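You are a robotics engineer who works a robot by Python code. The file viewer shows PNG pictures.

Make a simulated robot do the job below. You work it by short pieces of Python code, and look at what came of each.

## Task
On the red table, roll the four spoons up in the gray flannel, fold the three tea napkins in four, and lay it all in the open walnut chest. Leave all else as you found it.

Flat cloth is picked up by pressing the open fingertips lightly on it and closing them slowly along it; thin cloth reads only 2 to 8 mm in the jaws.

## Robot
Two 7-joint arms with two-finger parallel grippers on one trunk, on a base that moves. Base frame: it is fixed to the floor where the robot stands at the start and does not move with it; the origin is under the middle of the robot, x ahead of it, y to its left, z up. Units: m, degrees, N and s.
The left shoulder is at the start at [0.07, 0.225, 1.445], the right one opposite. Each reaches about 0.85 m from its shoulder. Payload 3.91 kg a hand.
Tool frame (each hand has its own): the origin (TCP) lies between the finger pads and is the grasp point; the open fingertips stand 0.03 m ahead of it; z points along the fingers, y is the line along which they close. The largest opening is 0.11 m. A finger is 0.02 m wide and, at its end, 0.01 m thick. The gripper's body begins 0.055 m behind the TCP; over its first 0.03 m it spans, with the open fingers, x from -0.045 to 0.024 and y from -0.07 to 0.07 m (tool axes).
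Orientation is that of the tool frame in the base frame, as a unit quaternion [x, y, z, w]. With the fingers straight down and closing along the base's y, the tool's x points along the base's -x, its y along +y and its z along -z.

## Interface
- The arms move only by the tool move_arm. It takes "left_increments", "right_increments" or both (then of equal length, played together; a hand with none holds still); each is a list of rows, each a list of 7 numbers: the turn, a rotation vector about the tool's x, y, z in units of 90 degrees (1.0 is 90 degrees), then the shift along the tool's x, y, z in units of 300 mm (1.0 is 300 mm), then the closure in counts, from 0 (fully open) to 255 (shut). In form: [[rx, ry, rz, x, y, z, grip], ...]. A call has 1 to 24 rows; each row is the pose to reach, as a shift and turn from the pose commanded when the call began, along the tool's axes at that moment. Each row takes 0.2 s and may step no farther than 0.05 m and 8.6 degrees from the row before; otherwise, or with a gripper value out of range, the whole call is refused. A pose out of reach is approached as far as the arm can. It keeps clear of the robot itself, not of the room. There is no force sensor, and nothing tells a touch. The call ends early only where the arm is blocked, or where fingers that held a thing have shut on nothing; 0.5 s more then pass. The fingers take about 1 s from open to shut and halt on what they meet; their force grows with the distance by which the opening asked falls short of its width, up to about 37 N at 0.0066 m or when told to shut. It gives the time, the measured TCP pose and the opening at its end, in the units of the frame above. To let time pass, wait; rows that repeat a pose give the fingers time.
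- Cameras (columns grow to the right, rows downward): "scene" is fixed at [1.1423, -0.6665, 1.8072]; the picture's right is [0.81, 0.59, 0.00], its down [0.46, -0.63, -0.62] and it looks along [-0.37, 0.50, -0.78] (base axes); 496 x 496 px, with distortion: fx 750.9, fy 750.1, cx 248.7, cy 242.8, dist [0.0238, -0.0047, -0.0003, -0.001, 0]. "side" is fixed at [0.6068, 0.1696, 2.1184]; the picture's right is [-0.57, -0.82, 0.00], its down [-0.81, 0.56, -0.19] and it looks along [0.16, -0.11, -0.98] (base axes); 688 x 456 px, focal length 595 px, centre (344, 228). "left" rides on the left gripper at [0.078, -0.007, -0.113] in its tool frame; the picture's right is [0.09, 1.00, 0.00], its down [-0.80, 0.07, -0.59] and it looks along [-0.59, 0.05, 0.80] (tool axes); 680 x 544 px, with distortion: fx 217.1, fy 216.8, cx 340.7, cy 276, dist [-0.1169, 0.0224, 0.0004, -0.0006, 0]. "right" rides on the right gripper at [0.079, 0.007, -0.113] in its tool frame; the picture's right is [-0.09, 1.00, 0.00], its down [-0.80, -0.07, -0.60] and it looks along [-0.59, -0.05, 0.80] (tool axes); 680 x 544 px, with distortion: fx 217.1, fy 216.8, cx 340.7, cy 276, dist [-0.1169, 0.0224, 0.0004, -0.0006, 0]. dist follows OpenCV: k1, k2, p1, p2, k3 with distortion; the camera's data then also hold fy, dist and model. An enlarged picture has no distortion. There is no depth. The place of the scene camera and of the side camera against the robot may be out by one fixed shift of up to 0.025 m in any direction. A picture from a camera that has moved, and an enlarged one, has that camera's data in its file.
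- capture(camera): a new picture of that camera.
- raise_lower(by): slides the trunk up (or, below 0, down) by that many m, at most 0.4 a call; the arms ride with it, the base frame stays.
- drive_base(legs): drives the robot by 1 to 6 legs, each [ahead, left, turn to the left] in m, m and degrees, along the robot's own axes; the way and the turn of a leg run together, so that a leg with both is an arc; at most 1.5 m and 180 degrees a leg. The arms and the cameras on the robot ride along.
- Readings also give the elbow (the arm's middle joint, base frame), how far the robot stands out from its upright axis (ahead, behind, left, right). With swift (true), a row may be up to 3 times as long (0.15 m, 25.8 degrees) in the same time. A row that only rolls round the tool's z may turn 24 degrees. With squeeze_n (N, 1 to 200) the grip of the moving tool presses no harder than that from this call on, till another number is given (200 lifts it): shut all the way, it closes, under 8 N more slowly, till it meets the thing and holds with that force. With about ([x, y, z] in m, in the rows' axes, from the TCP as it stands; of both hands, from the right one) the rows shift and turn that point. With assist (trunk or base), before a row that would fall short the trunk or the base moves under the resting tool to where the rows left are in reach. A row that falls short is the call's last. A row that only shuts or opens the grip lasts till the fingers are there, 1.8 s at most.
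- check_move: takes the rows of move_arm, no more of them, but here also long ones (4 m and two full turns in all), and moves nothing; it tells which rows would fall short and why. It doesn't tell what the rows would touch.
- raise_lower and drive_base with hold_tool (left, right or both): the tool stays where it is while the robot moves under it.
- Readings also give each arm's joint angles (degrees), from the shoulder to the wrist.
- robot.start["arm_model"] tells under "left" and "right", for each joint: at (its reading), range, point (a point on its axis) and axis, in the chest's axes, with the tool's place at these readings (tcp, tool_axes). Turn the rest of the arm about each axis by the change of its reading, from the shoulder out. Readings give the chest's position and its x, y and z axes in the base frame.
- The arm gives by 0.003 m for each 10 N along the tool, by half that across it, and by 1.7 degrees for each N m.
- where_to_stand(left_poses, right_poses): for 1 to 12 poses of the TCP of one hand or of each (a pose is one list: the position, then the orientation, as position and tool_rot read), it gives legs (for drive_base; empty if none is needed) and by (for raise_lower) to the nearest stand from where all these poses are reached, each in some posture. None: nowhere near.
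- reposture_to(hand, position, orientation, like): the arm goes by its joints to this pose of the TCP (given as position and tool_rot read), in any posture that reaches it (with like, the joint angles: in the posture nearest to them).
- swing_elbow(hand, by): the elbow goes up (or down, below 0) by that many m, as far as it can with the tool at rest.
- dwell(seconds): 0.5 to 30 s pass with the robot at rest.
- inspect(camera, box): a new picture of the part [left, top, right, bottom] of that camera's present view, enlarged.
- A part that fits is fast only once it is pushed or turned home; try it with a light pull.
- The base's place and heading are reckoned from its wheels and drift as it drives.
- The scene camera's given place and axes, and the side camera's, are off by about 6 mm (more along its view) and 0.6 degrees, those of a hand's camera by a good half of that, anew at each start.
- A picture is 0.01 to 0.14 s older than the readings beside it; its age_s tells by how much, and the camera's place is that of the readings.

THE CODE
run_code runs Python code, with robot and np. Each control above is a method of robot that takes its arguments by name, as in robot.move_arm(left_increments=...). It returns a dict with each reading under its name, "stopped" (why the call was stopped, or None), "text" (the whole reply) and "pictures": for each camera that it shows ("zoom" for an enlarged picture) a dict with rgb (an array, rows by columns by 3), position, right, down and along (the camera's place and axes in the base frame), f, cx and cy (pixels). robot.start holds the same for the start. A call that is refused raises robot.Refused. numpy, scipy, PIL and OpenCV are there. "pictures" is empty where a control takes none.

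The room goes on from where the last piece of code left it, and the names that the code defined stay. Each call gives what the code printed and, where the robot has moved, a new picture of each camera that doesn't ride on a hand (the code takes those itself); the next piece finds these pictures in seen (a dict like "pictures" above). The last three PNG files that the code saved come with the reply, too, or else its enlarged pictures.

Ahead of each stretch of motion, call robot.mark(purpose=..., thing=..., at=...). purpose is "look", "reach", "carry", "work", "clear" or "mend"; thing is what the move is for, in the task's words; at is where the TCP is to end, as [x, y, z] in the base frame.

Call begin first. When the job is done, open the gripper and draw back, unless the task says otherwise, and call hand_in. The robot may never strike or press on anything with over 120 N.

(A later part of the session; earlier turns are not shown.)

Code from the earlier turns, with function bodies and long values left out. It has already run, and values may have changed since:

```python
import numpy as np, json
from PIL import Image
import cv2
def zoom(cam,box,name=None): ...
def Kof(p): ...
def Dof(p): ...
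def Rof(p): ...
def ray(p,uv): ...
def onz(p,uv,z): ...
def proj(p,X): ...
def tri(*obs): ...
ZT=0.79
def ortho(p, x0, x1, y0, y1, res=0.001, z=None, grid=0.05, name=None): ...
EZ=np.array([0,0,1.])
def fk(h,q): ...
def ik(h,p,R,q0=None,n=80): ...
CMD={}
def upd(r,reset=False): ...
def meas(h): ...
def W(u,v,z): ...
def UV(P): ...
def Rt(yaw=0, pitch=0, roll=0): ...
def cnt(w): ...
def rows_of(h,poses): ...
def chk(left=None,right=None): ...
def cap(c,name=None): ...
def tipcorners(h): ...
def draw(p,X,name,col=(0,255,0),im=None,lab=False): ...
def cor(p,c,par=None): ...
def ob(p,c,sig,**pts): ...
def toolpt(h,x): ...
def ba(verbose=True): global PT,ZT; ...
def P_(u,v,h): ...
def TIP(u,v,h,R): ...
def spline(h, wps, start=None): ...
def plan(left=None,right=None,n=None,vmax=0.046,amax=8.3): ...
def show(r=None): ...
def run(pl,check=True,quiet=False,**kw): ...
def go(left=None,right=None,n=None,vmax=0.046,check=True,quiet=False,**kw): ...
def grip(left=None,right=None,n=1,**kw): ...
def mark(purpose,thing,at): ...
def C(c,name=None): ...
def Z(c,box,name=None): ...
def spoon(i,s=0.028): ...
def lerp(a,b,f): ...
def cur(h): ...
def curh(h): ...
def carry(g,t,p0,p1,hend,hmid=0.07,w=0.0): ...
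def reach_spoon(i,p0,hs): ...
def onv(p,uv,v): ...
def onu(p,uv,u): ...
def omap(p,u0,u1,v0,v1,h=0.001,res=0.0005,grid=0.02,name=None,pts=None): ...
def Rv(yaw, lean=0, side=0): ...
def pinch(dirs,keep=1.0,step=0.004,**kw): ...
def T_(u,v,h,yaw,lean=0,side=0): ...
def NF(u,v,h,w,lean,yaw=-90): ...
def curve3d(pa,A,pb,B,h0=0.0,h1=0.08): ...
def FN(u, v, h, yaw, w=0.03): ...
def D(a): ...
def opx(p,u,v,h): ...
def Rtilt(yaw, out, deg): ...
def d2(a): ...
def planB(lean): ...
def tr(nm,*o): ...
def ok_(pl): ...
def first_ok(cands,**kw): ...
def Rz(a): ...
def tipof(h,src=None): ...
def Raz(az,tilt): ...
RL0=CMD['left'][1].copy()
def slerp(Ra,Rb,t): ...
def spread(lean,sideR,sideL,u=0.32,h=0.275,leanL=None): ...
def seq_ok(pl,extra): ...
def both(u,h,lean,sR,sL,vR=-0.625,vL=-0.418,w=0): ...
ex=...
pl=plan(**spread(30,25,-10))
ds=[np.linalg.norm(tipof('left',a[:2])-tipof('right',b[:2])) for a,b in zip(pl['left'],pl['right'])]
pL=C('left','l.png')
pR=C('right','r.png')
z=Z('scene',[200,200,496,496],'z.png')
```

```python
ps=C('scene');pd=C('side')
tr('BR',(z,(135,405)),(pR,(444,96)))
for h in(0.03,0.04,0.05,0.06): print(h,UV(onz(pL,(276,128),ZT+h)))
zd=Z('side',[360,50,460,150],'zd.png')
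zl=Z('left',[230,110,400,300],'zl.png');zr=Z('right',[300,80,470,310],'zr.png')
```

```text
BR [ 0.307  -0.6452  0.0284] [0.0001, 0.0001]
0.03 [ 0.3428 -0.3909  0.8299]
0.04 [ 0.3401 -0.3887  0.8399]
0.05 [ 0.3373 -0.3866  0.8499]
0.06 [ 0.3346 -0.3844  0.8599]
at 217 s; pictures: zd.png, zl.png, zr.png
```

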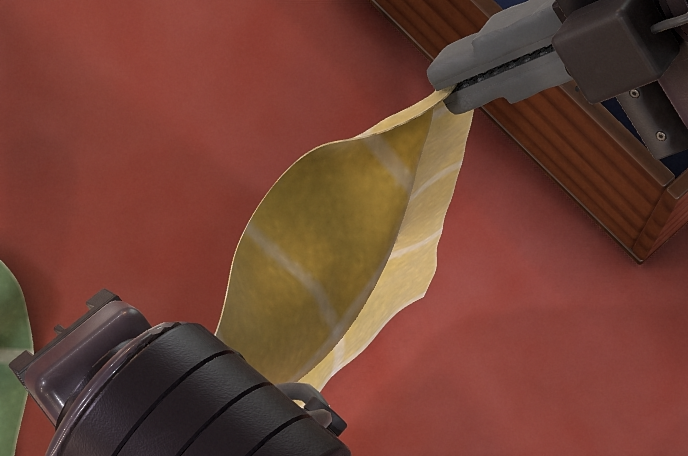

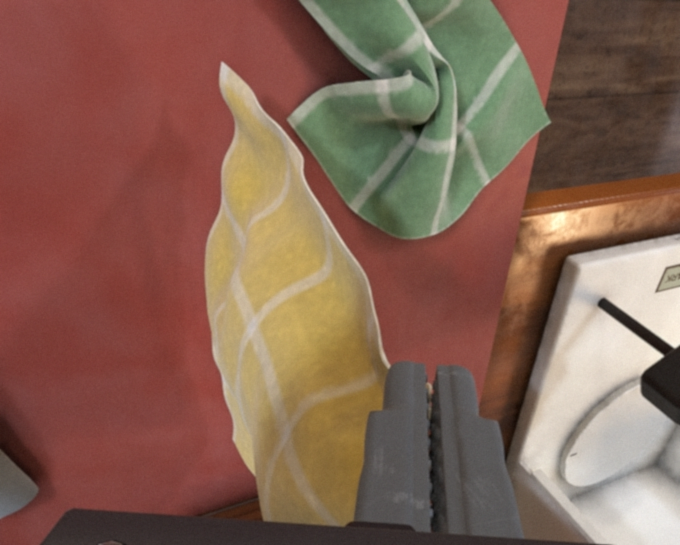

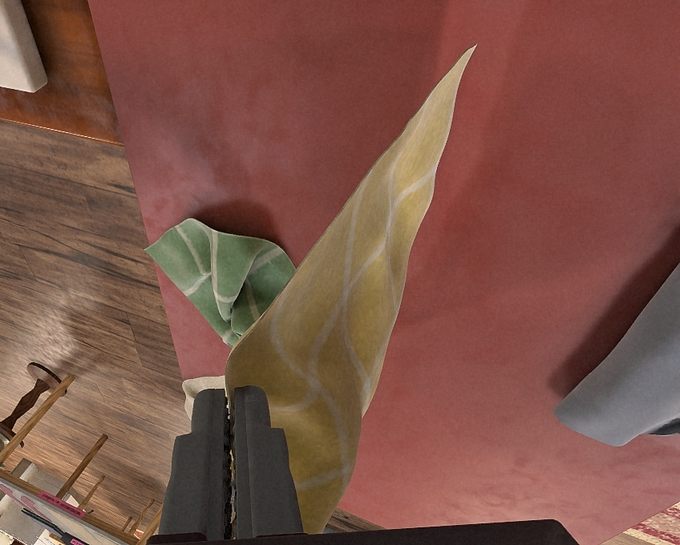

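```python
def wp2(seq,vR,vL,w=0):
    l=[];r=[]
    for t,u,h,lean,sR,sL in seq:
        a,b=both(u,h,lean,sR,sL,vR,vL,w);l.append((t,*a));r.append((t,*b))
    return dict(left=l,right=r)
pl=first_ok([wp2([(0.27,0.29,0.24,27,25,-10),(0.52,0.25,0.20,23,25,-10),(0.77,0.213,0.158,19,25,-10),(1,0.193,0.122,15,25,-10)],-0.631,-0.405)],n=11)
mark('work','yellow tea napkin',pl['right'][-1][0])
run(pl)
pL=C('left','l.png');pR=C('right','r.png');z=Z('scene',[180,200,476,496],'z.png');ps=C('scene');pd=C('side')
```

```text
0 11 OK
rows 11 t 220.0
  left uv [ 0.1849 -0.4   ] tip h 0.1218 err [-0.5 -0.3 -0.3] w 0.0018 q [59.8, 56.8, -99.0, 136.2, -57.1, -47.1, 62.0]
  right uv [ 0.1856 -0.6446] tip h 0.1213 err [-0.2 -1.  -0.6] w 0.0018 q [75.4, 68.6, -123.5, 135.8, -23.4, -29.4, 35.7]
at 220 s; pictures: scene, side, l.png, r.png, z.png
```

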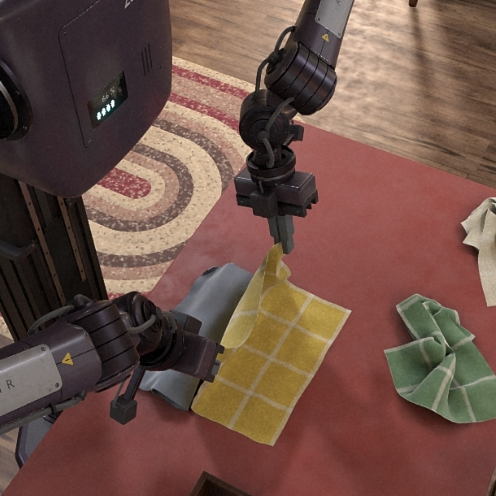

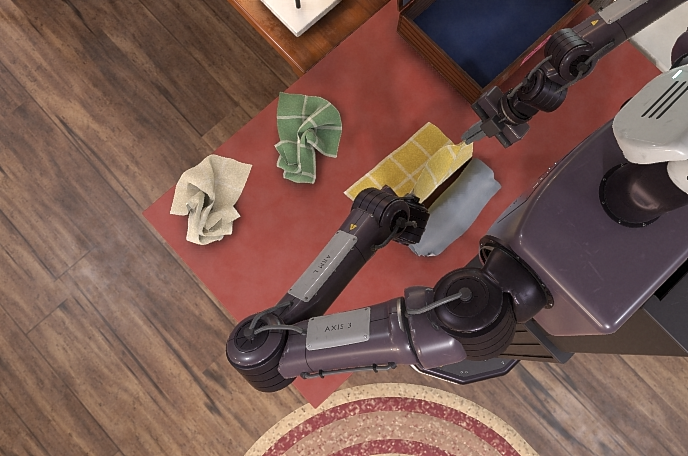

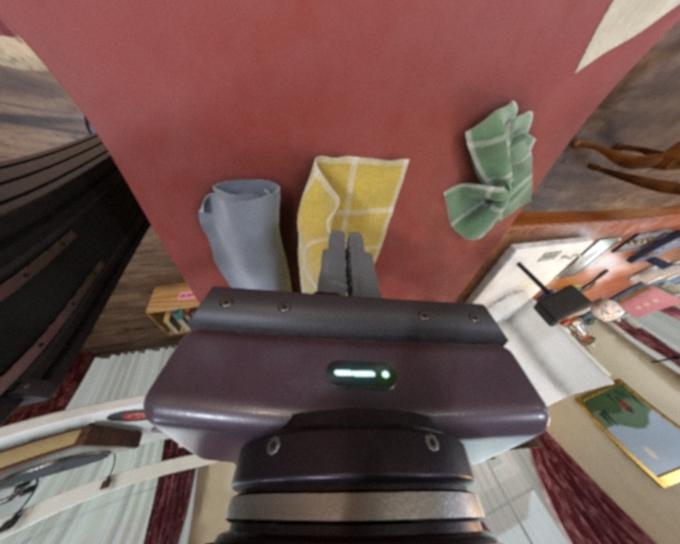

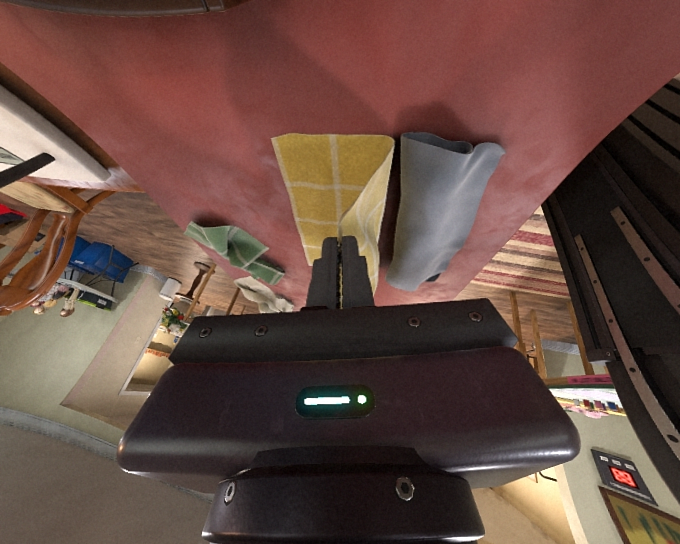

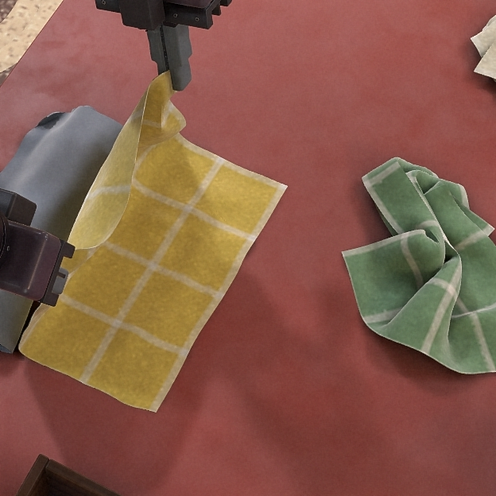

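```python
for nm,o in dict(BL=[(z,(287,186)),(pL,(409,159))],BR=[(z,(156,412)),(pR,(272,138))]).items():
    tr(nm,*o)
    for p,uv in o: print('  ',UV(onz(p,uv,ZT+0.001))[:2])
for uv in[(220,160),(85,381)]: print('line1',UV(onz(z,uv,ZT+0.001))[:2])
z1=Z('scene',[235,215,315,295],'z1.png');z2=Z('scene',[185,300,265,380],'z2.png');z3=Z('side',[410,110,500,190],'z3.png')
```

```text
BL [ 0.3057 -0.3802  0.0004] [0.0001, 0.0001]
   [ 0.3059 -0.3805]
   [ 0.3052 -0.3801]
BR [ 0.2963 -0.6456  0.0012] [0.0008, 0.0008]
   [ 0.296  -0.6446]
   [ 0.2963 -0.6464]
line1 [ 0.2359 -0.383 ]
line1 [ 0.2288 -0.6479]
at 220 s; pictures: z1.png, z2.png, z3.png
```

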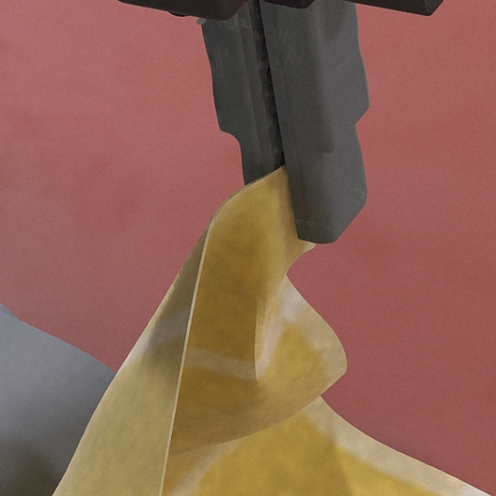

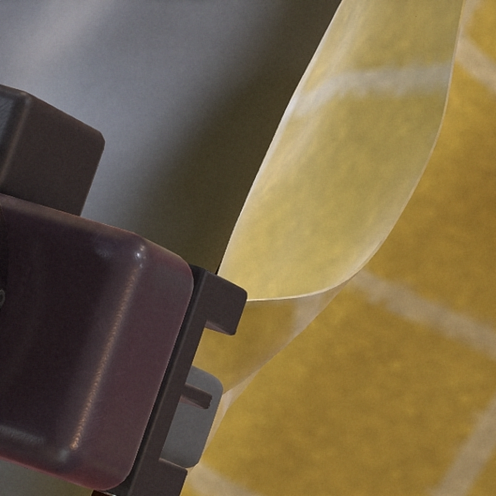

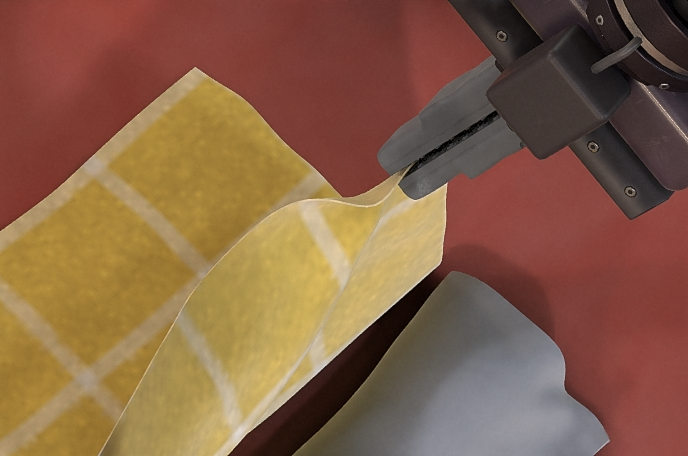

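```python
def foldplan(endlean,uL=0.294,vL=-0.388,uR=0.276,vR=-0.627,hE=0.012):
    l=[];r=[]
    for t,f,h,lean in[(0.3,0.36,0.107,6),(0.58,0.70,0.075,endlean*0.4),(0.82,0.92,0.036,endlean*0.8),(1,1,hE,endlean)]:
        a=tipof('left');b=tipof('right');g=min(1,t*2)
        l.append((t,*T_(lerp(a[0],uL,f),lerp(a[1],vL,g),h,-90,lean,-10),0))
        r.append((t,*T_(lerp(b[0],uR,f),lerp(b[1],vR,g),h,90,lean,25),0))
    return dict(left=l,right=r)
pl=first_ok([foldplan(-25),foldplan(-18),foldplan(-10)],n=11)
mark('work','yellow tea napkin',pl['right'][-1][0])
run(pl)
pL=C('left','l.png');pR=C('right','r.png');z=Z('scene',[160,240,400,480],'z.png');ps=C('scene');pd=C('side')
```

```text
0 11 OK
rows 11 t 223.1
  left uv [ 0.307  -0.3835] tip h 0.0115 err [ 0.6 -0.6 -0.4] w 0.0018 q [64.4, 26.6, -100.5, 67.0, -72.6, 10.8, 42.0]
  right uv [ 0.2871 -0.6399] tip h 0.0111 err [-0.4 -0.3 -0.9] w 0.0018 q [71.4, 31.9, -117.8, 77.3, -47.2, 26.7, 52.5]
at 223 s; pictures: scene, side, l.png, r.png, z.png
```

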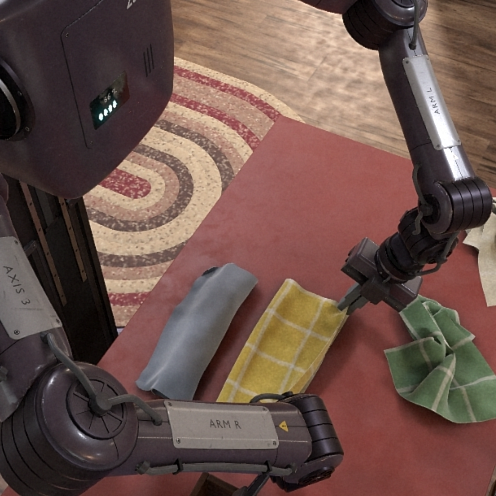

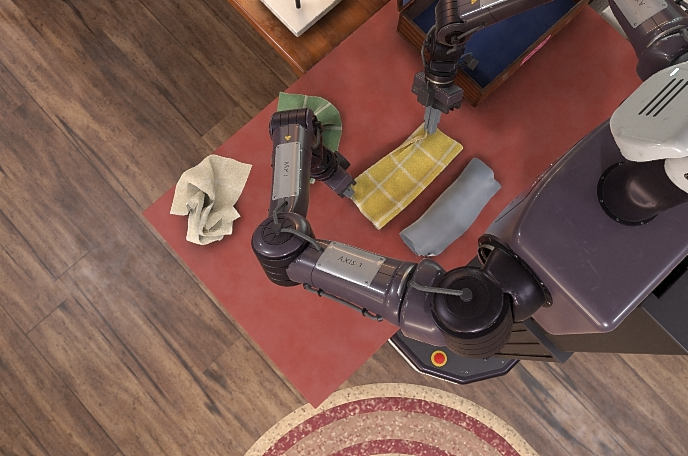

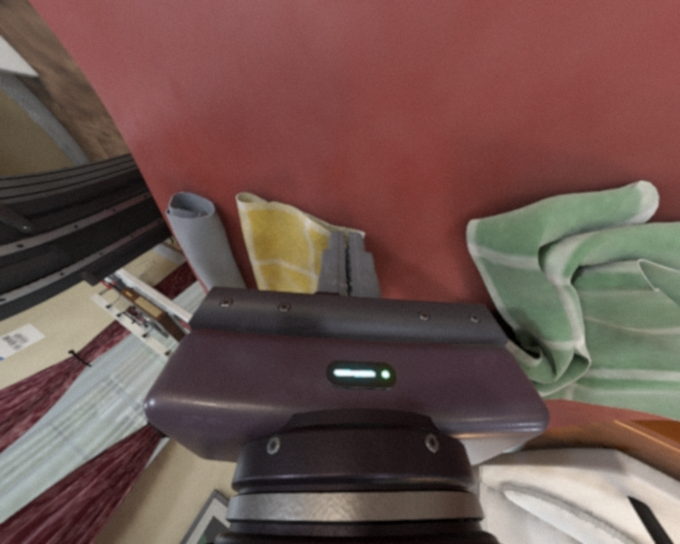

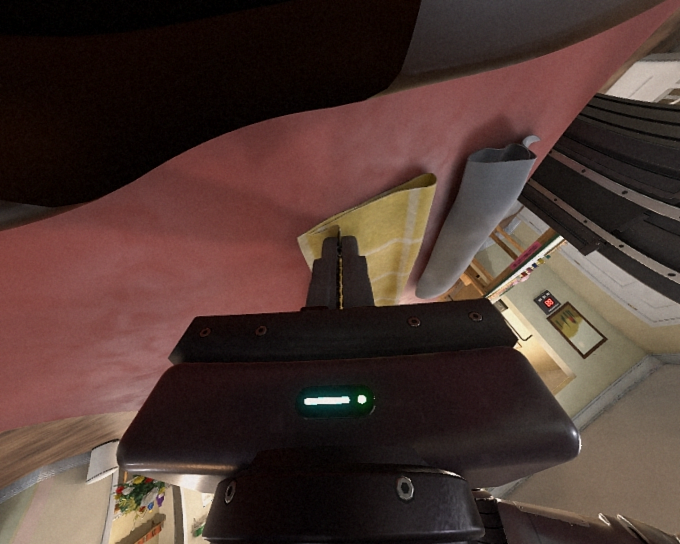

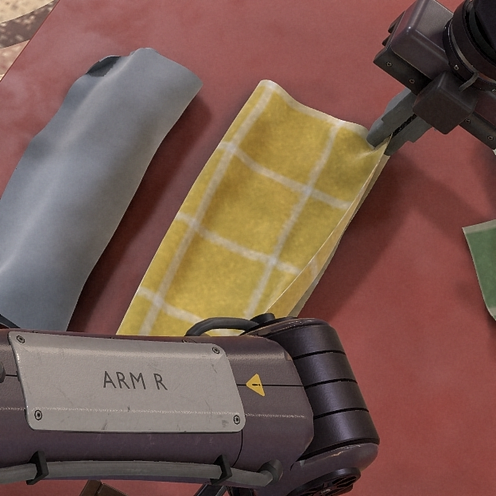

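```python
z=Z('side',[335,110,475,240],'z.png');z2=Z('side',[385,115,455,175],'z2.png')
a=omap(z,0.15,0.35,-0.68,-0.35,h=0.004,res=0.0004,name='m.png')
```

```text
at 223 s; pictures: z.png, z2.png, m.png
```

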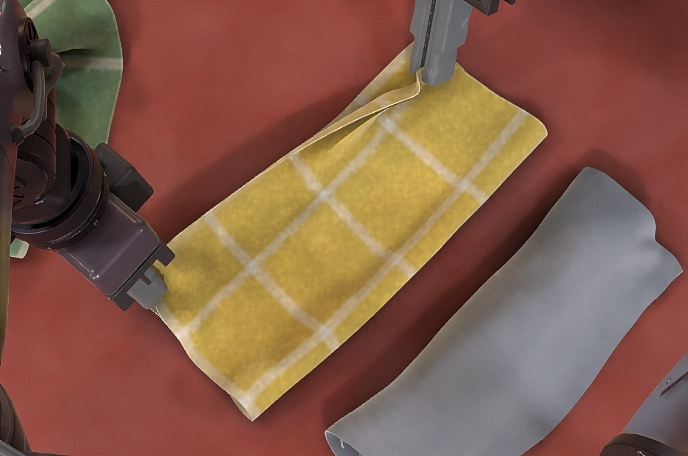

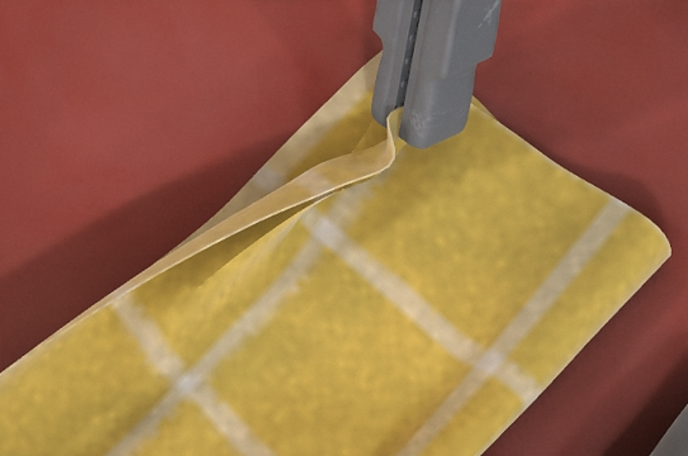

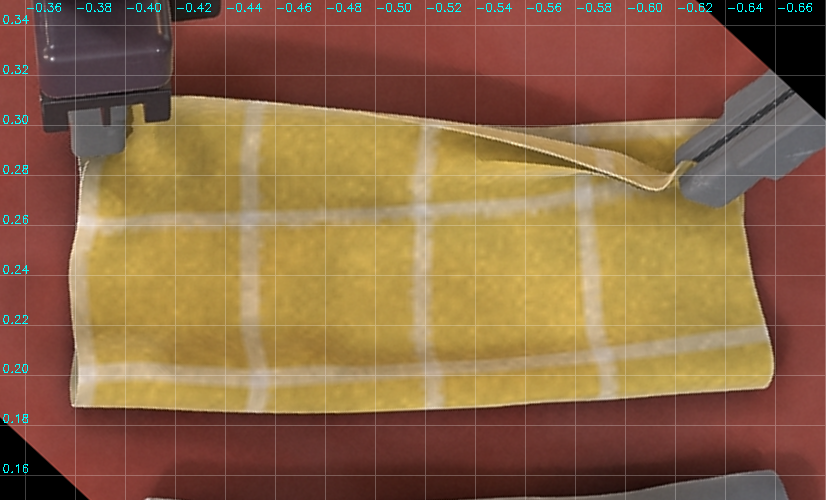

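```python
def RC(hand,yawoff,lean,side):
    return Rz(yawoff)@Rv(-90 if hand=='left' else 90,lean,side)
def TP(u,v,h,R): return TIP(u,v,h,R),R
def refold(k=1.0):
    l=[(0.2,*TP(0.255,-0.389,0.065,RC('left',0,-12*k,-8)),0),(0.42,*TP(0.205,-0.390,0.108,RC('left',0,0,-8)),0),(0.62,*TP(0.228,-0.389,0.075,RC('left',5,-12*k,-5)),0),(0.82,*TP(0.259,-0.389,0.036,RC('left',12,-24*k,-2)),0),(1,*TP(0.281,-0.389,0.011,RC('left',15,-28*k,0)),0)]
    r=[(0.2,*TP(0.243,-0.626,0.06,RC('right',-5,-15*k,23)),0),(0.42,*TP(0.198,-0.625,0.102,RC('right',-12,-5,20)),0),(0.62,*TP(0.220,-0.624,0.071,RC('right',-22,-16*k,14)),0),(0.82,*TP(0.250,-0.622,0.034,RC('right',-33,-28*k,6)),0),(1,*TP(0.270,-0.621,0.011,RC('right',-40,-33*k,0)),0)]
    return dict(left=l,right=r)
pl=first_ok([refold(1),refold(0.8),refold(0.5)],n=16)
if pl:
    mark('mend','yellow tea napkin',pl['right'][-1][0]);run(pl)
    pL=C('left','l.png');pR=C('right','r.png');z=Z('side',[335,110,475,240]);a=omap(z,0.15,0.35,-0.68,-0.35,h=0.004,res=0.0004,name='m.png')
```

```text
0 16 OK
rows 16 t 227.0
  left uv [ 0.2947 -0.3856] tip h 0.0111 err [ 0.2 -0.2  0.3] w 0.0018 q [67.5, 23.8, -107.2, 67.5, -71.8, 14.2, 58.7]
  right uv [ 0.2824 -0.6313] tip h 0.0103 err [-0.1  0.2 -0.7] w 0.0018 q [68.6, 29.1, -112.2, 74.9, -55.9, 22.7, 85.9]
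at 227 s; pictures: scene, side, l.png, r.png, m.png
```

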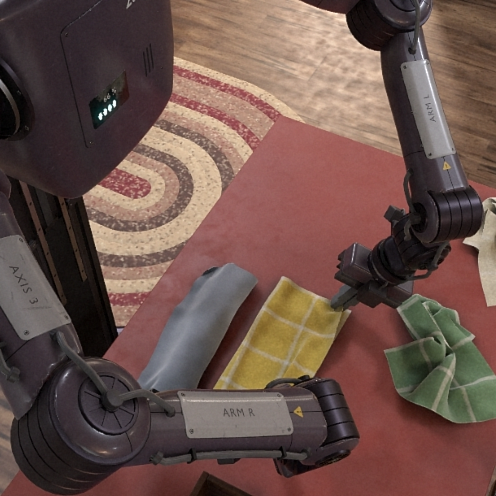

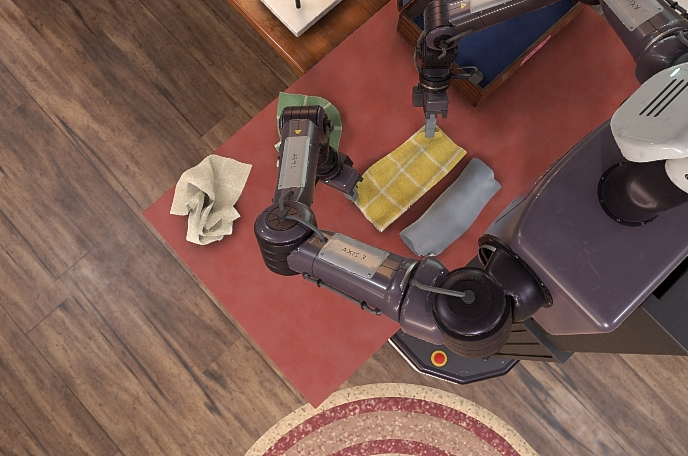

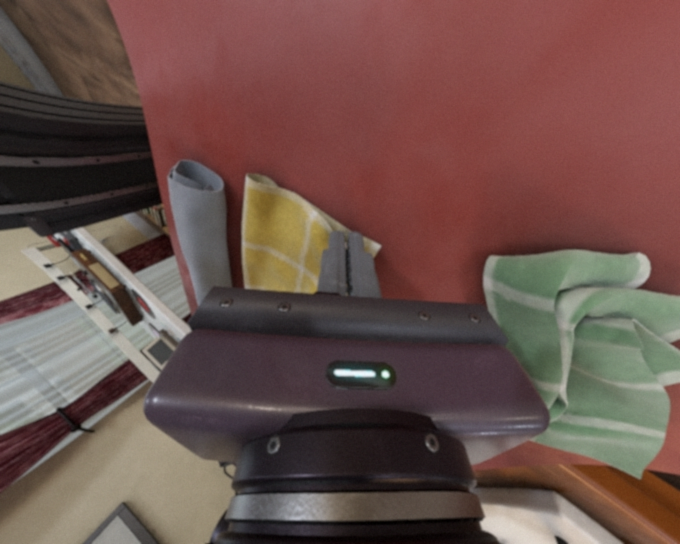

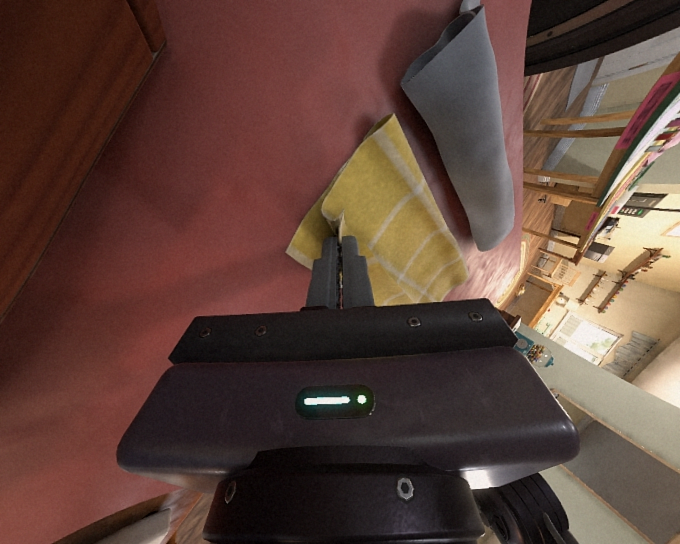

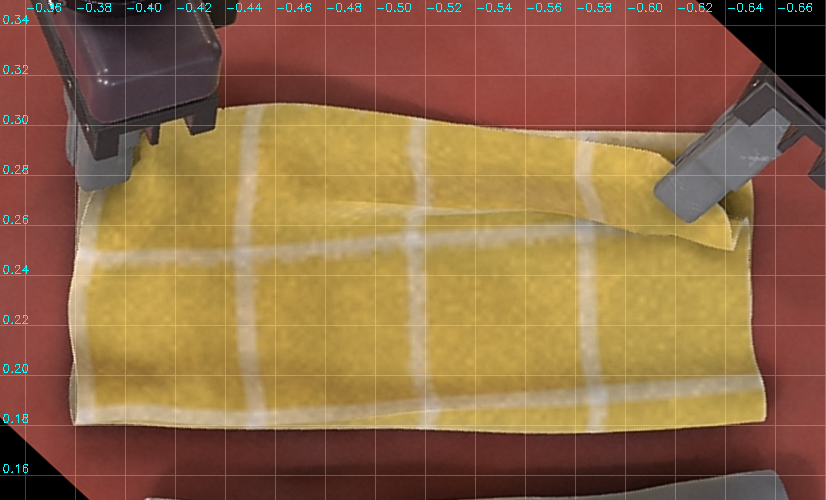

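```python
def sim2d(paths,cs,Lf=0.252,T=None,mu=0.45,mu2=0.8,N=42,dt=2e-4,snaps=(),mass=None):
    # paths: list of arrays [[t,u,h,lean]]; node 0 = free end, last two nodes clamped in the fingers
    B=len(paths);l=Lf/N;cs=np.array(cs,float)[:,None,None];T=max(p[-1][0] for p in paths)+0.4
    ts=np.arange(-0.8,T,dt);G=np.array([[np.interp(ts,np.array(p)[:,0],np.array(p)[:,k]) for k in(1,2,3)] for p in paths])
    X=np.zeros((B,N+2,2));X[:,:,0]=G[:,0,0][:,None];X[:,:,1]=G[:,1,0][:,None]-l*(N-np.arange(N+2))[None]
    V=np.zeros_like(X);ks=400/l/l;kb=9.81*cs**3/l**4;out=[];si=[int((s+0.8)/dt) for s in snaps]
    for i in range(len(ts)):
        a=np.radians(G[:,2,i])*min(1,i*dt/0.3);X[:,N,0]=G[:,0,i];X[:,N,1]=G[:,1,i];X[:,N+1,0]=G[:,0,i]-l*np.sin(a);X[:,N+1,1]=G[:,1,i]+l*np.cos(a);V[:,N:]=0
        E=X[:,1:]-X[:,:-1];n=np.sqrt((E*E).sum(2,keepdims=True));t=E/n
        dv=((V[:,1:]-V[:,:-1])*t).sum(2,keepdims=True);F=(ks*(n-l)+600*dv)*t
        cr=t[:,:-1,0]*t[:,1:,1]-t[:,:-1,1]*t[:,1:,0];th=np.arctan2(cr,(t[:,:-1]*t[:,1:]).sum(2))[:,:,None]
        M=np.zeros_like(n);M[:,1:]+=th;M[:,:-1]-=th;F+=kb*l*M*np.stack([-t[:,:,1],t[:,:,0]],2)
        A=np.zeros_like(X);A[:,:-1]+=F;A[:,1:]-=F;A[:,:,1]-=9.81;V+=dt*(A-6*V)
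        c=(X[:,:,1]+dt*V[:,:,1]<0);dvn=np.where(c,-X[:,:,1]/dt-V[:,:,1],0);V[:,:,1]+=dvn
        m=np.where(np.concatenate([t[:,:,0],t[:,-1:,0]],1)*np.sign(t[:,:1,0])>0,mu,mu2)
        V[:,:,0]-=np.clip(V[:,:,0],-m*dvn,m*dvn);X+=dt*V
        if i in si: out.append(X.copy())
    return out+[X]
lay=[[0,0.32,0.275,30],[0.6,0.29,0.24,27],[1.15,0.25,0.20,23],[1.7,0.213,0.158,19],[2.2,0.193,0.122,15],[2.6,0.193,0.122,15]]
f1=[[3.26,0.229,0.107,6],[3.88,0.264,0.075,-10],[4.4,0.286,0.036,-20],[4.8,0.294,0.012,-25],[5.2,0.294,0.012,-25]]
f2=[[5.84,0.255,0.065,-12],[6.54,0.205,0.108,0],[7.18,0.228,0.075,-12],[7.82,0.259,0.036,-24],[8.4,0.281,0.011,-28]]
import time;t0=time.time();cs=[0.010,0.013,0.016,0.02,0.025]
o=sim2d([lay+f1+f2]*5,cs,snaps=(2.55,5.15));print(time.time()-t0)
def drawsim(o,name,u0=0.12,sc=2200):
    im=np.full((len(o[0])*130,620,3),255,'u1')
    for b in range(len(o[0])):
        for k,X in enumerate(o):
            P=np.c_[(X[b,:,0]-u0)*sc,b*130+122-X[b,:,1]*sc].astype('i4');cv2.polylines(im,[P],False,[(200,0,0),(0,150,0),(0,0,220),(0,0,0),(200,0,200)][k%5],1,cv2.LINE_AA)
    Image.fromarray(im).save(name)
drawsim(o,'sim.png')
for b,c in enumerate(cs): print(c,[('edge %.3f mid %.3f apex %.3f'%(X[b,0,0],X[b,22,0]*0.5+X[b,23,0]*0.5,X[b,:,0].min())) for X in o])
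```

```text
5.103131055831909
0.01 ['edge 0.312 mid 0.180 apex 0.179', 'edge 0.312 mid 0.207 apex 0.194', 'edge 0.312 mid 0.180 apex 0.179']
0.013 ['edge 0.313 mid 0.180 apex 0.178', 'edge 0.313 mid 0.208 apex 0.196', 'edge 0.313 mid 0.179 apex 0.177']
0.016 ['edge 0.313 mid 0.180 apex 0.177', 'edge 0.313 mid 0.206 apex 0.195', 'edge 0.313 mid 0.179 apex 0.178']
0.02 ['edge 0.314 mid 0.181 apex 0.176', 'edge 0.314 mid 0.199 apex 0.193', 'edge 0.314 mid 0.181 apex 0.179']
0.025 ['edge 0.314 mid 0.182 apex 0.175', 'edge 0.314 mid 0.190 apex 0.188', 'edge 0.314 mid 0.183 apex 0.181']
at 227 s; pictures: sim.png
```

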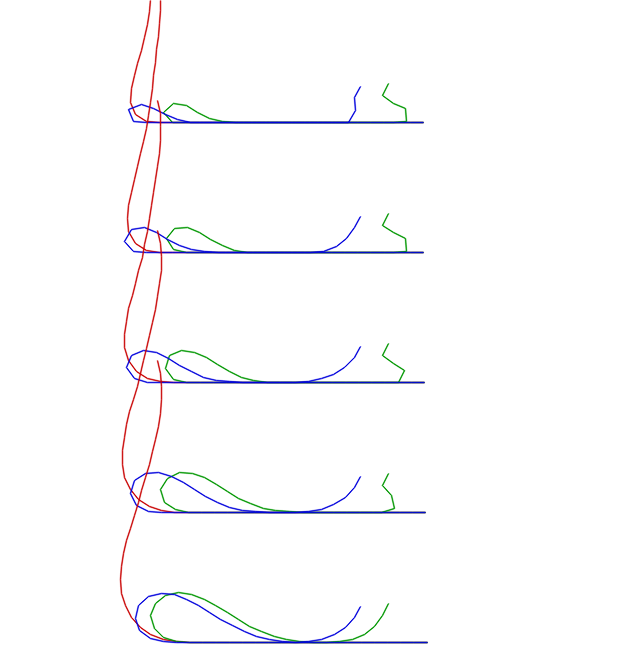

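```python
def mk(top,mids,end,e=0.313):
    p=[[0,0.32,0.275,30],[0.6,0.29,0.24,27],[1.15,0.25,0.20,23],[1.7,0.213,0.158,19],[2.2,e+top[0],top[1],12],[2.6,e+top[0],top[1],12]]
    q=mids+[end];ln=np.linspace(12,-28,len(q)+1)[1:]
    return p+[[2.6+2.2*(i+1)/len(q),e+a,b,ln[i]] for i,(a,b) in enumerate(q)]
var=[mk((-0.125,0.118),[(-0.10,0.085),(-0.07,0.052),(-0.04,0.026)],(-0.02,0.011)),
     mk((-0.125,0.118),[(-0.11,0.08),(-0.08,0.045),(-0.045,0.022)],(-0.02,0.011)),
     mk((-0.13,0.11),[(-0.105,0.075),(-0.075,0.045),(-0.045,0.022)],(-0.02,0.011)),
     mk((-0.125,0.118),[(-0.09,0.09),(-0.06,0.06),(-0.035,0.03)],(-0.02,0.011)),
     mk((-0.125,0.118),[(-0.11,0.08),(-0.08,0.045),(-0.04,0.022)],(-0.012,0.011))]
o=sim2d(var*2,[0.011]*5+[0.015]*5,snaps=(2.55,3.7));drawsim([x[:5] for x in o],'sim.png')
for b in range(10): print(b,[('edge %.3f mid %.3f apex %.3f'%(X[b,0,0],X[b,22,0]*0.5+X[b,23,0]*0.5,X[b,:,0].min())) for X in o],'top edge',(o[-1][b,30,0]+0.27-30*0.006).round(3))
```

```text
0 ['edge 0.313 mid 0.178 apex 0.174', 'edge 0.313 mid 0.178 apex 0.175', 'edge 0.313 mid 0.183 apex 0.182'] top edge 0.314
1 ['edge 0.313 mid 0.178 apex 0.174', 'edge 0.313 mid 0.178 apex 0.168', 'edge 0.313 mid 0.183 apex 0.182'] top edge 0.314
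2 ['edge 0.313 mid 0.178 apex 0.167', 'edge 0.313 mid 0.178 apex 0.169', 'edge 0.313 mid 0.183 apex 0.182'] top edge 0.314
3 ['edge 0.313 mid 0.178 apex 0.174', 'edge 0.313 mid 0.185 apex 0.183', 'edge 0.313 mid 0.185 apex 0.183'] top edge 0.317
4 ['edge 0.313 mid 0.178 apex 0.174', 'edge 0.313 mid 0.178 apex 0.168', 'edge 0.313 mid 0.190 apex 0.187'] top edge 0.322
5 ['edge 0.313 mid 0.179 apex 0.172', 'edge 0.313 mid 0.179 apex 0.176', 'edge 0.313 mid 0.184 apex 0.183'] top edge 0.314
6 ['edge 0.313 mid 0.179 apex 0.172', 'edge 0.313 mid 0.178 apex 0.168', 'edge 0.313 mid 0.184 apex 0.183'] top edge 0.314
7 ['edge 0.313 mid 0.178 apex 0.166', 'edge 0.313 mid 0.178 apex 0.170', 'edge 0.313 mid 0.184 apex 0.183'] top edge 0.314
8 ['edge 0.313 mid 0.179 apex 0.172', 'edge 0.313 mid 0.186 apex 0.184', 'edge 0.313 mid 0.186 apex 0.184'] top edge 0.316
9 ['edge 0.313 mid 0.179 apex 0.172', 'edge 0.313 mid 0.178 apex 0.168', 'edge 0.313 mid 0.190 apex 0.188'] top edge 0.322
at 227 s; pictures: sim.png
```

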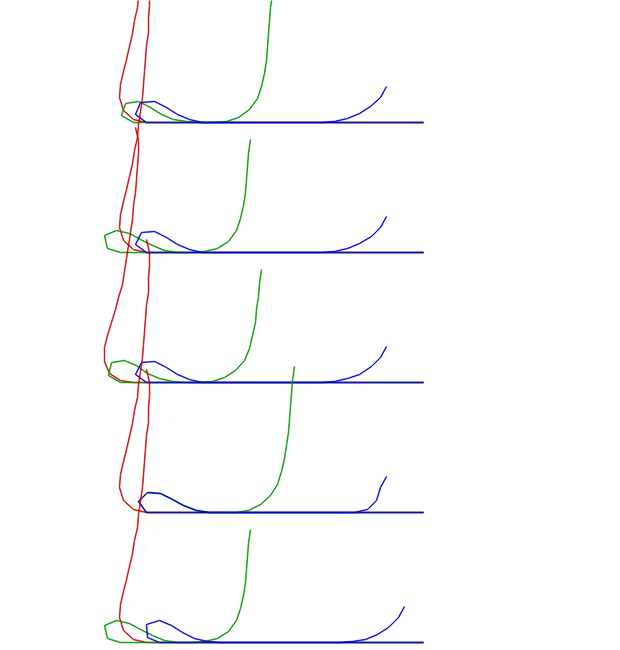

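```python
def relay():
    S=[(0.16,0.262,0.09,-8,0.5),(0.33,0.305,0.195,14,1),(0.48,0.358,0.266,30,1),(0.61,0.333,0.24,27,1),(0.75,0.29,0.20,23,1),(0.88,0.25,0.158,18,1),(1,0.222,0.118,13,1)]
    l=[(t,*TP(u,-0.393,h,RC('left',15*(1-g),ln,-10*g)),0) for t,u,h,ln,g in S]
    r=[(t,*TP(u,-0.625,h+0.002,RC('right',-40*(1-g),ln,25*g)),0) for t,u,h,ln,g in S]
    return dict(left=l,right=r)
pl=first_ok([relay()],n=23)
if pl:
    mark('mend','yellow tea napkin',pl['right'][-1][0]);run(pl)
    pL=C('left','l.png');pR=C('right','r.png');z=Z('scene',[180,220,420,460],'z.png')
```

```text
0 28 OK
rows 28 t 233.8
  left uv [ 0.2154 -0.3884] tip h 0.1177 err [ 0.1 -0.6 -0.3] w 0.0018 q [72.4, 56.3, -108.6, 131.8, -53.0, -37.6, 61.4]
  right uv [ 0.2155 -0.6378] tip h 0.1186 err [-0.3 -0.2 -1.3] w 0.0018 q [78.0, 63.4, -120.9, 130.9, -28.5, -24.8, 43.1]
at 234 s; pictures: scene, side, l.png, r.png, z.png
```

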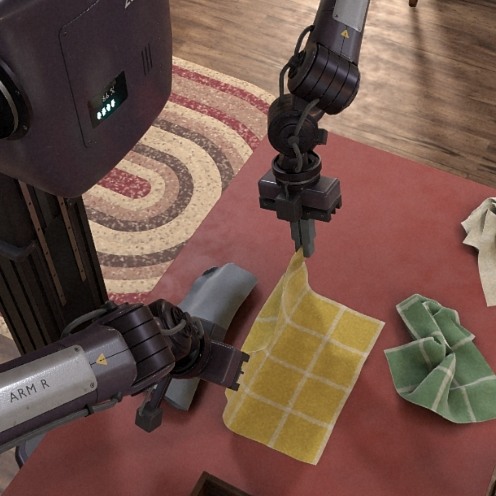

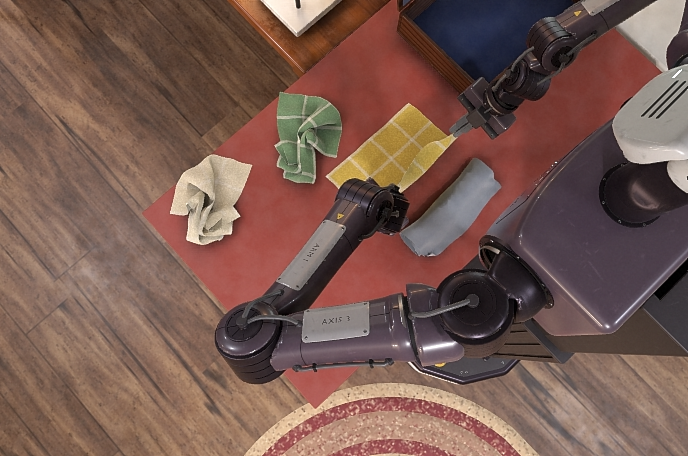

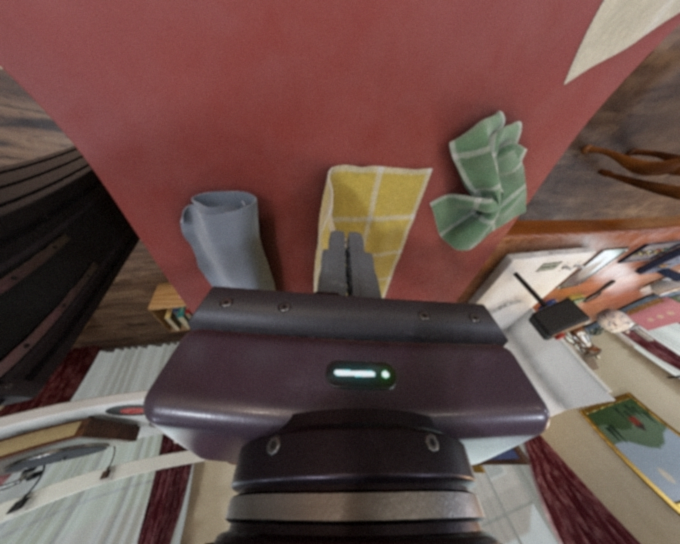

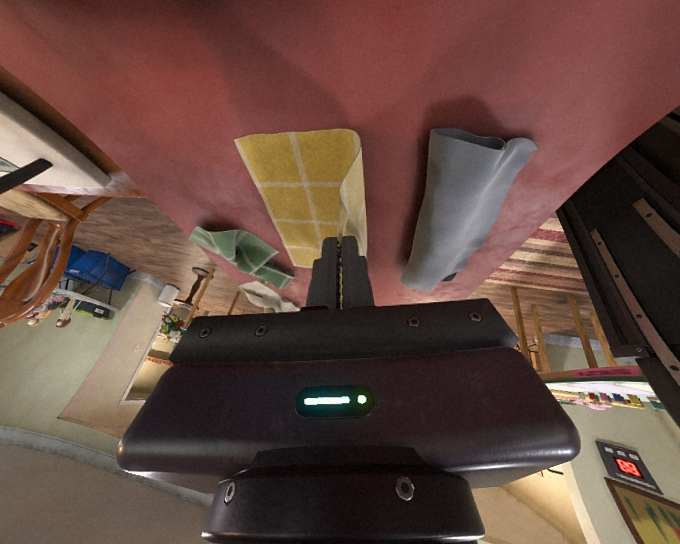

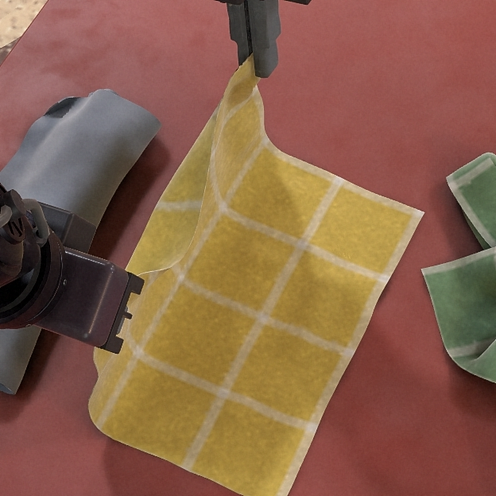

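```python
ps=C('scene');pd=C('side')
BL=tr('BL',(z,(424,213)),(pL,(432,169)));BR=tr('BR',(ps,(316,464)),(pR,(234,140)),(pd,(409,103)))
for uv in[(340,178),(188,469),(266,143),(102,428)]: print('line',UV(onz(z,uv,ZT+0.001))[:2])
```

```text
BL [ 0.3626 -0.3767  0.0003] [0.0007, 0.0007]
BR [ 0.3621 -0.6428  0.0028] [0.0013, 0.0019, 0.0009]
line [ 0.2927 -0.3769]
line [ 0.2942 -0.6476]
line [ 0.2269 -0.3735]
line [ 0.227  -0.6486]
at 234 s; pictures: none, as the robot has not moved
```

```python
def halffold(eL,eR,vL,vR,dL=0.022,dR=0.024,leanL=-22,leanR=-30,yL=15,yR=-35):
    S=[(0.18,-0.124,0.102,0.15),(0.38,-0.103,0.076,0.38),(0.6,-0.074,0.046,0.62),(0.82,-0.045,0.023,0.87),(1,None,0.011,1)]
    a=tipof('left');b=tipof('right');l=[];r=[]
    for t,d,h,g in S:
        l.append((t,*TP(eL+(d+0.022-dL if d else -dL),lerp(a[1],vL,g),h,RC('left',yL*g,lerp(13,leanL,g),-10*(1-g))),0))
        r.append((t,*TP(eR+(d+0.022-dR if d else -dR),lerp(b[1],vR,g),h,RC('right',yR*g,lerp(13,leanR,g),25*(1-g))),0))
    return dict(left=l,right=r)
pl=first_ok([halffold(0.3626,0.362,-0.387,-0.620),halffold(0.3626,0.362,-0.387,-0.620,leanL=-15,leanR=-22)],n=11)
if pl:
    mark('work','yellow tea napkin',pl['right'][-1][0]);run(pl)
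    pL=C('left','l.png');pR=C('right','r.png');z=Z('side',[315,90,465,230]);a=omap(z,0.19,0.40,-0.68,-0.35,h=0.004,res=0.0004,name='m.png')
```

```text
0 11 OK
rows 11 t 237.0
  left uv [ 0.3519 -0.3845] tip h 0.0109 err [ 0.5 -0.4 -0.1] w 0.0018 q [68.4, 18.6, -105.7, 56.3, -72.6, 12.5, 53.7]
  right uv [ 0.3507 -0.6283] tip h 0.0100 err [ 0.3  0.4 -0.9] w 0.0018 q [70.4, 16.1, -114.3, 53.7, -62.5, 29.9, 74.7]
at 237 s; pictures: scene, side, l.png, r.png, m.png
```

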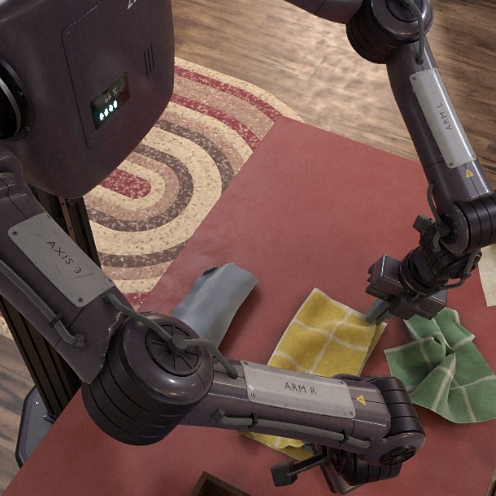

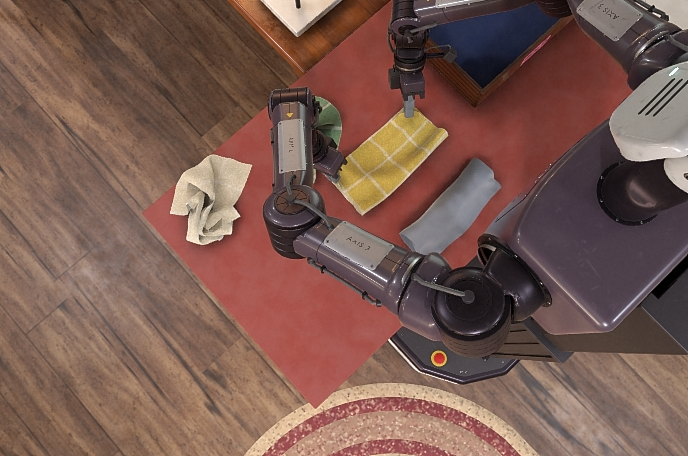

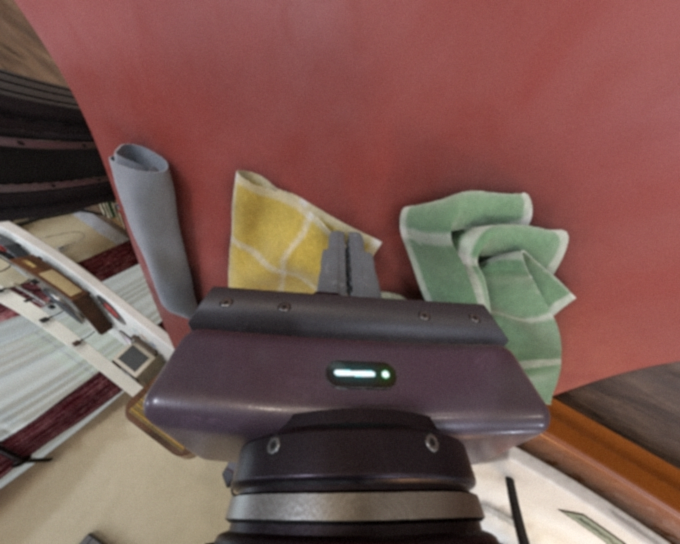

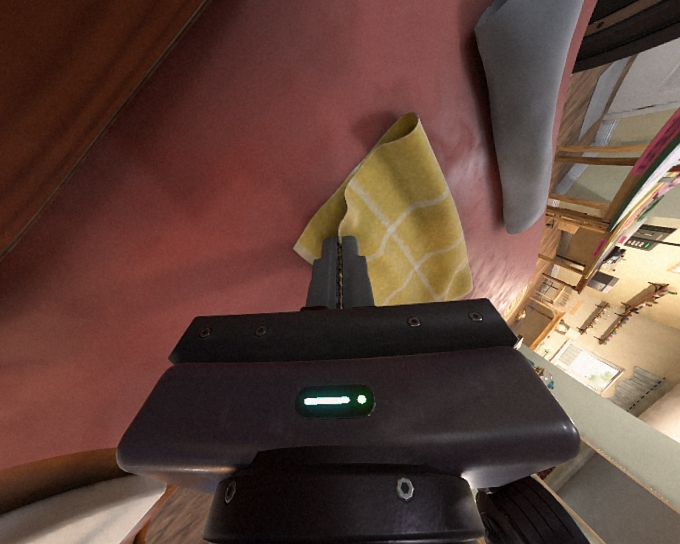

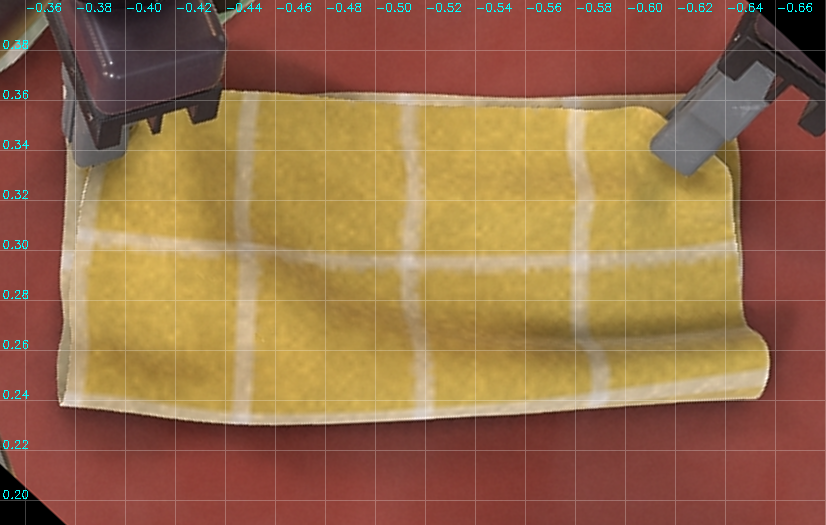

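```python
def rel_wps(h,w=0.018,t1=0.2,t2=0.42):
    p,R=CMD[h];a=-R[:,2];a2=a.copy();a2[2]=0;a2/=np.linalg.norm(a2)+1e-9
    return [(t1,p+EZ*0.002+a2*0.002,R,w),(t2,p+a*0.025+a2*0.012+EZ*0.004,R,w+0.004)]
mark('clear','yellow tea napkin',CMD['right'][0])
pl={}
for h in('left','right'):
    p,R=CMD[h];pl[h]=[(p+EZ*0.001,R,0.016)]
run(pl,quiet=True)
def away(h,d=0.03):
    p,R=CMD[h];a=-R[:,2];a2=a.copy();a2[2]=0;a2/=np.linalg.norm(a2)+1e-9;return p+a*d+a2*0.01,R
l=[(0.3,*away('left'),0.02),(1,*TP(0.33,-0.31,0.10,RC('left',10,10,-5)),0.03)]
r=[(0.3,*away('right'),0.02),(1,*T_(0.298,-0.511,0.05,0,0,0),0.052)]
pl=first_ok([dict(left=l,right=r)],n=10)
if pl:
    mark('reach','yellow tea napkin',pl['right'][-1][0]);run(pl)
    pL=C('left','l.png');pR=C('right','r.png');a=omap(pR,0.19,0.40,-0.68,-0.35,h=0.003,res=0.0004,name='m.png')
```

```text
0 15 OK
rows 15 t 242.1
  left uv [ 0.3244 -0.308 ] tip h 0.0995 err [-0.1  0.3 -0.5] w 0.0297 q [79.7, 55.9, -109.5, 111.9, -55.9, -22.5, 60.4]
  right uv [ 0.2973 -0.5113] tip h 0.0491 err [-0.7 -0.4 -0.9] w 0.0508 q [68.1, 10.1, -101.4, 83.1, -72.0, -19.9, 161.8]
at 242 s; pictures: scene, side, l.png, r.png, m.png
```

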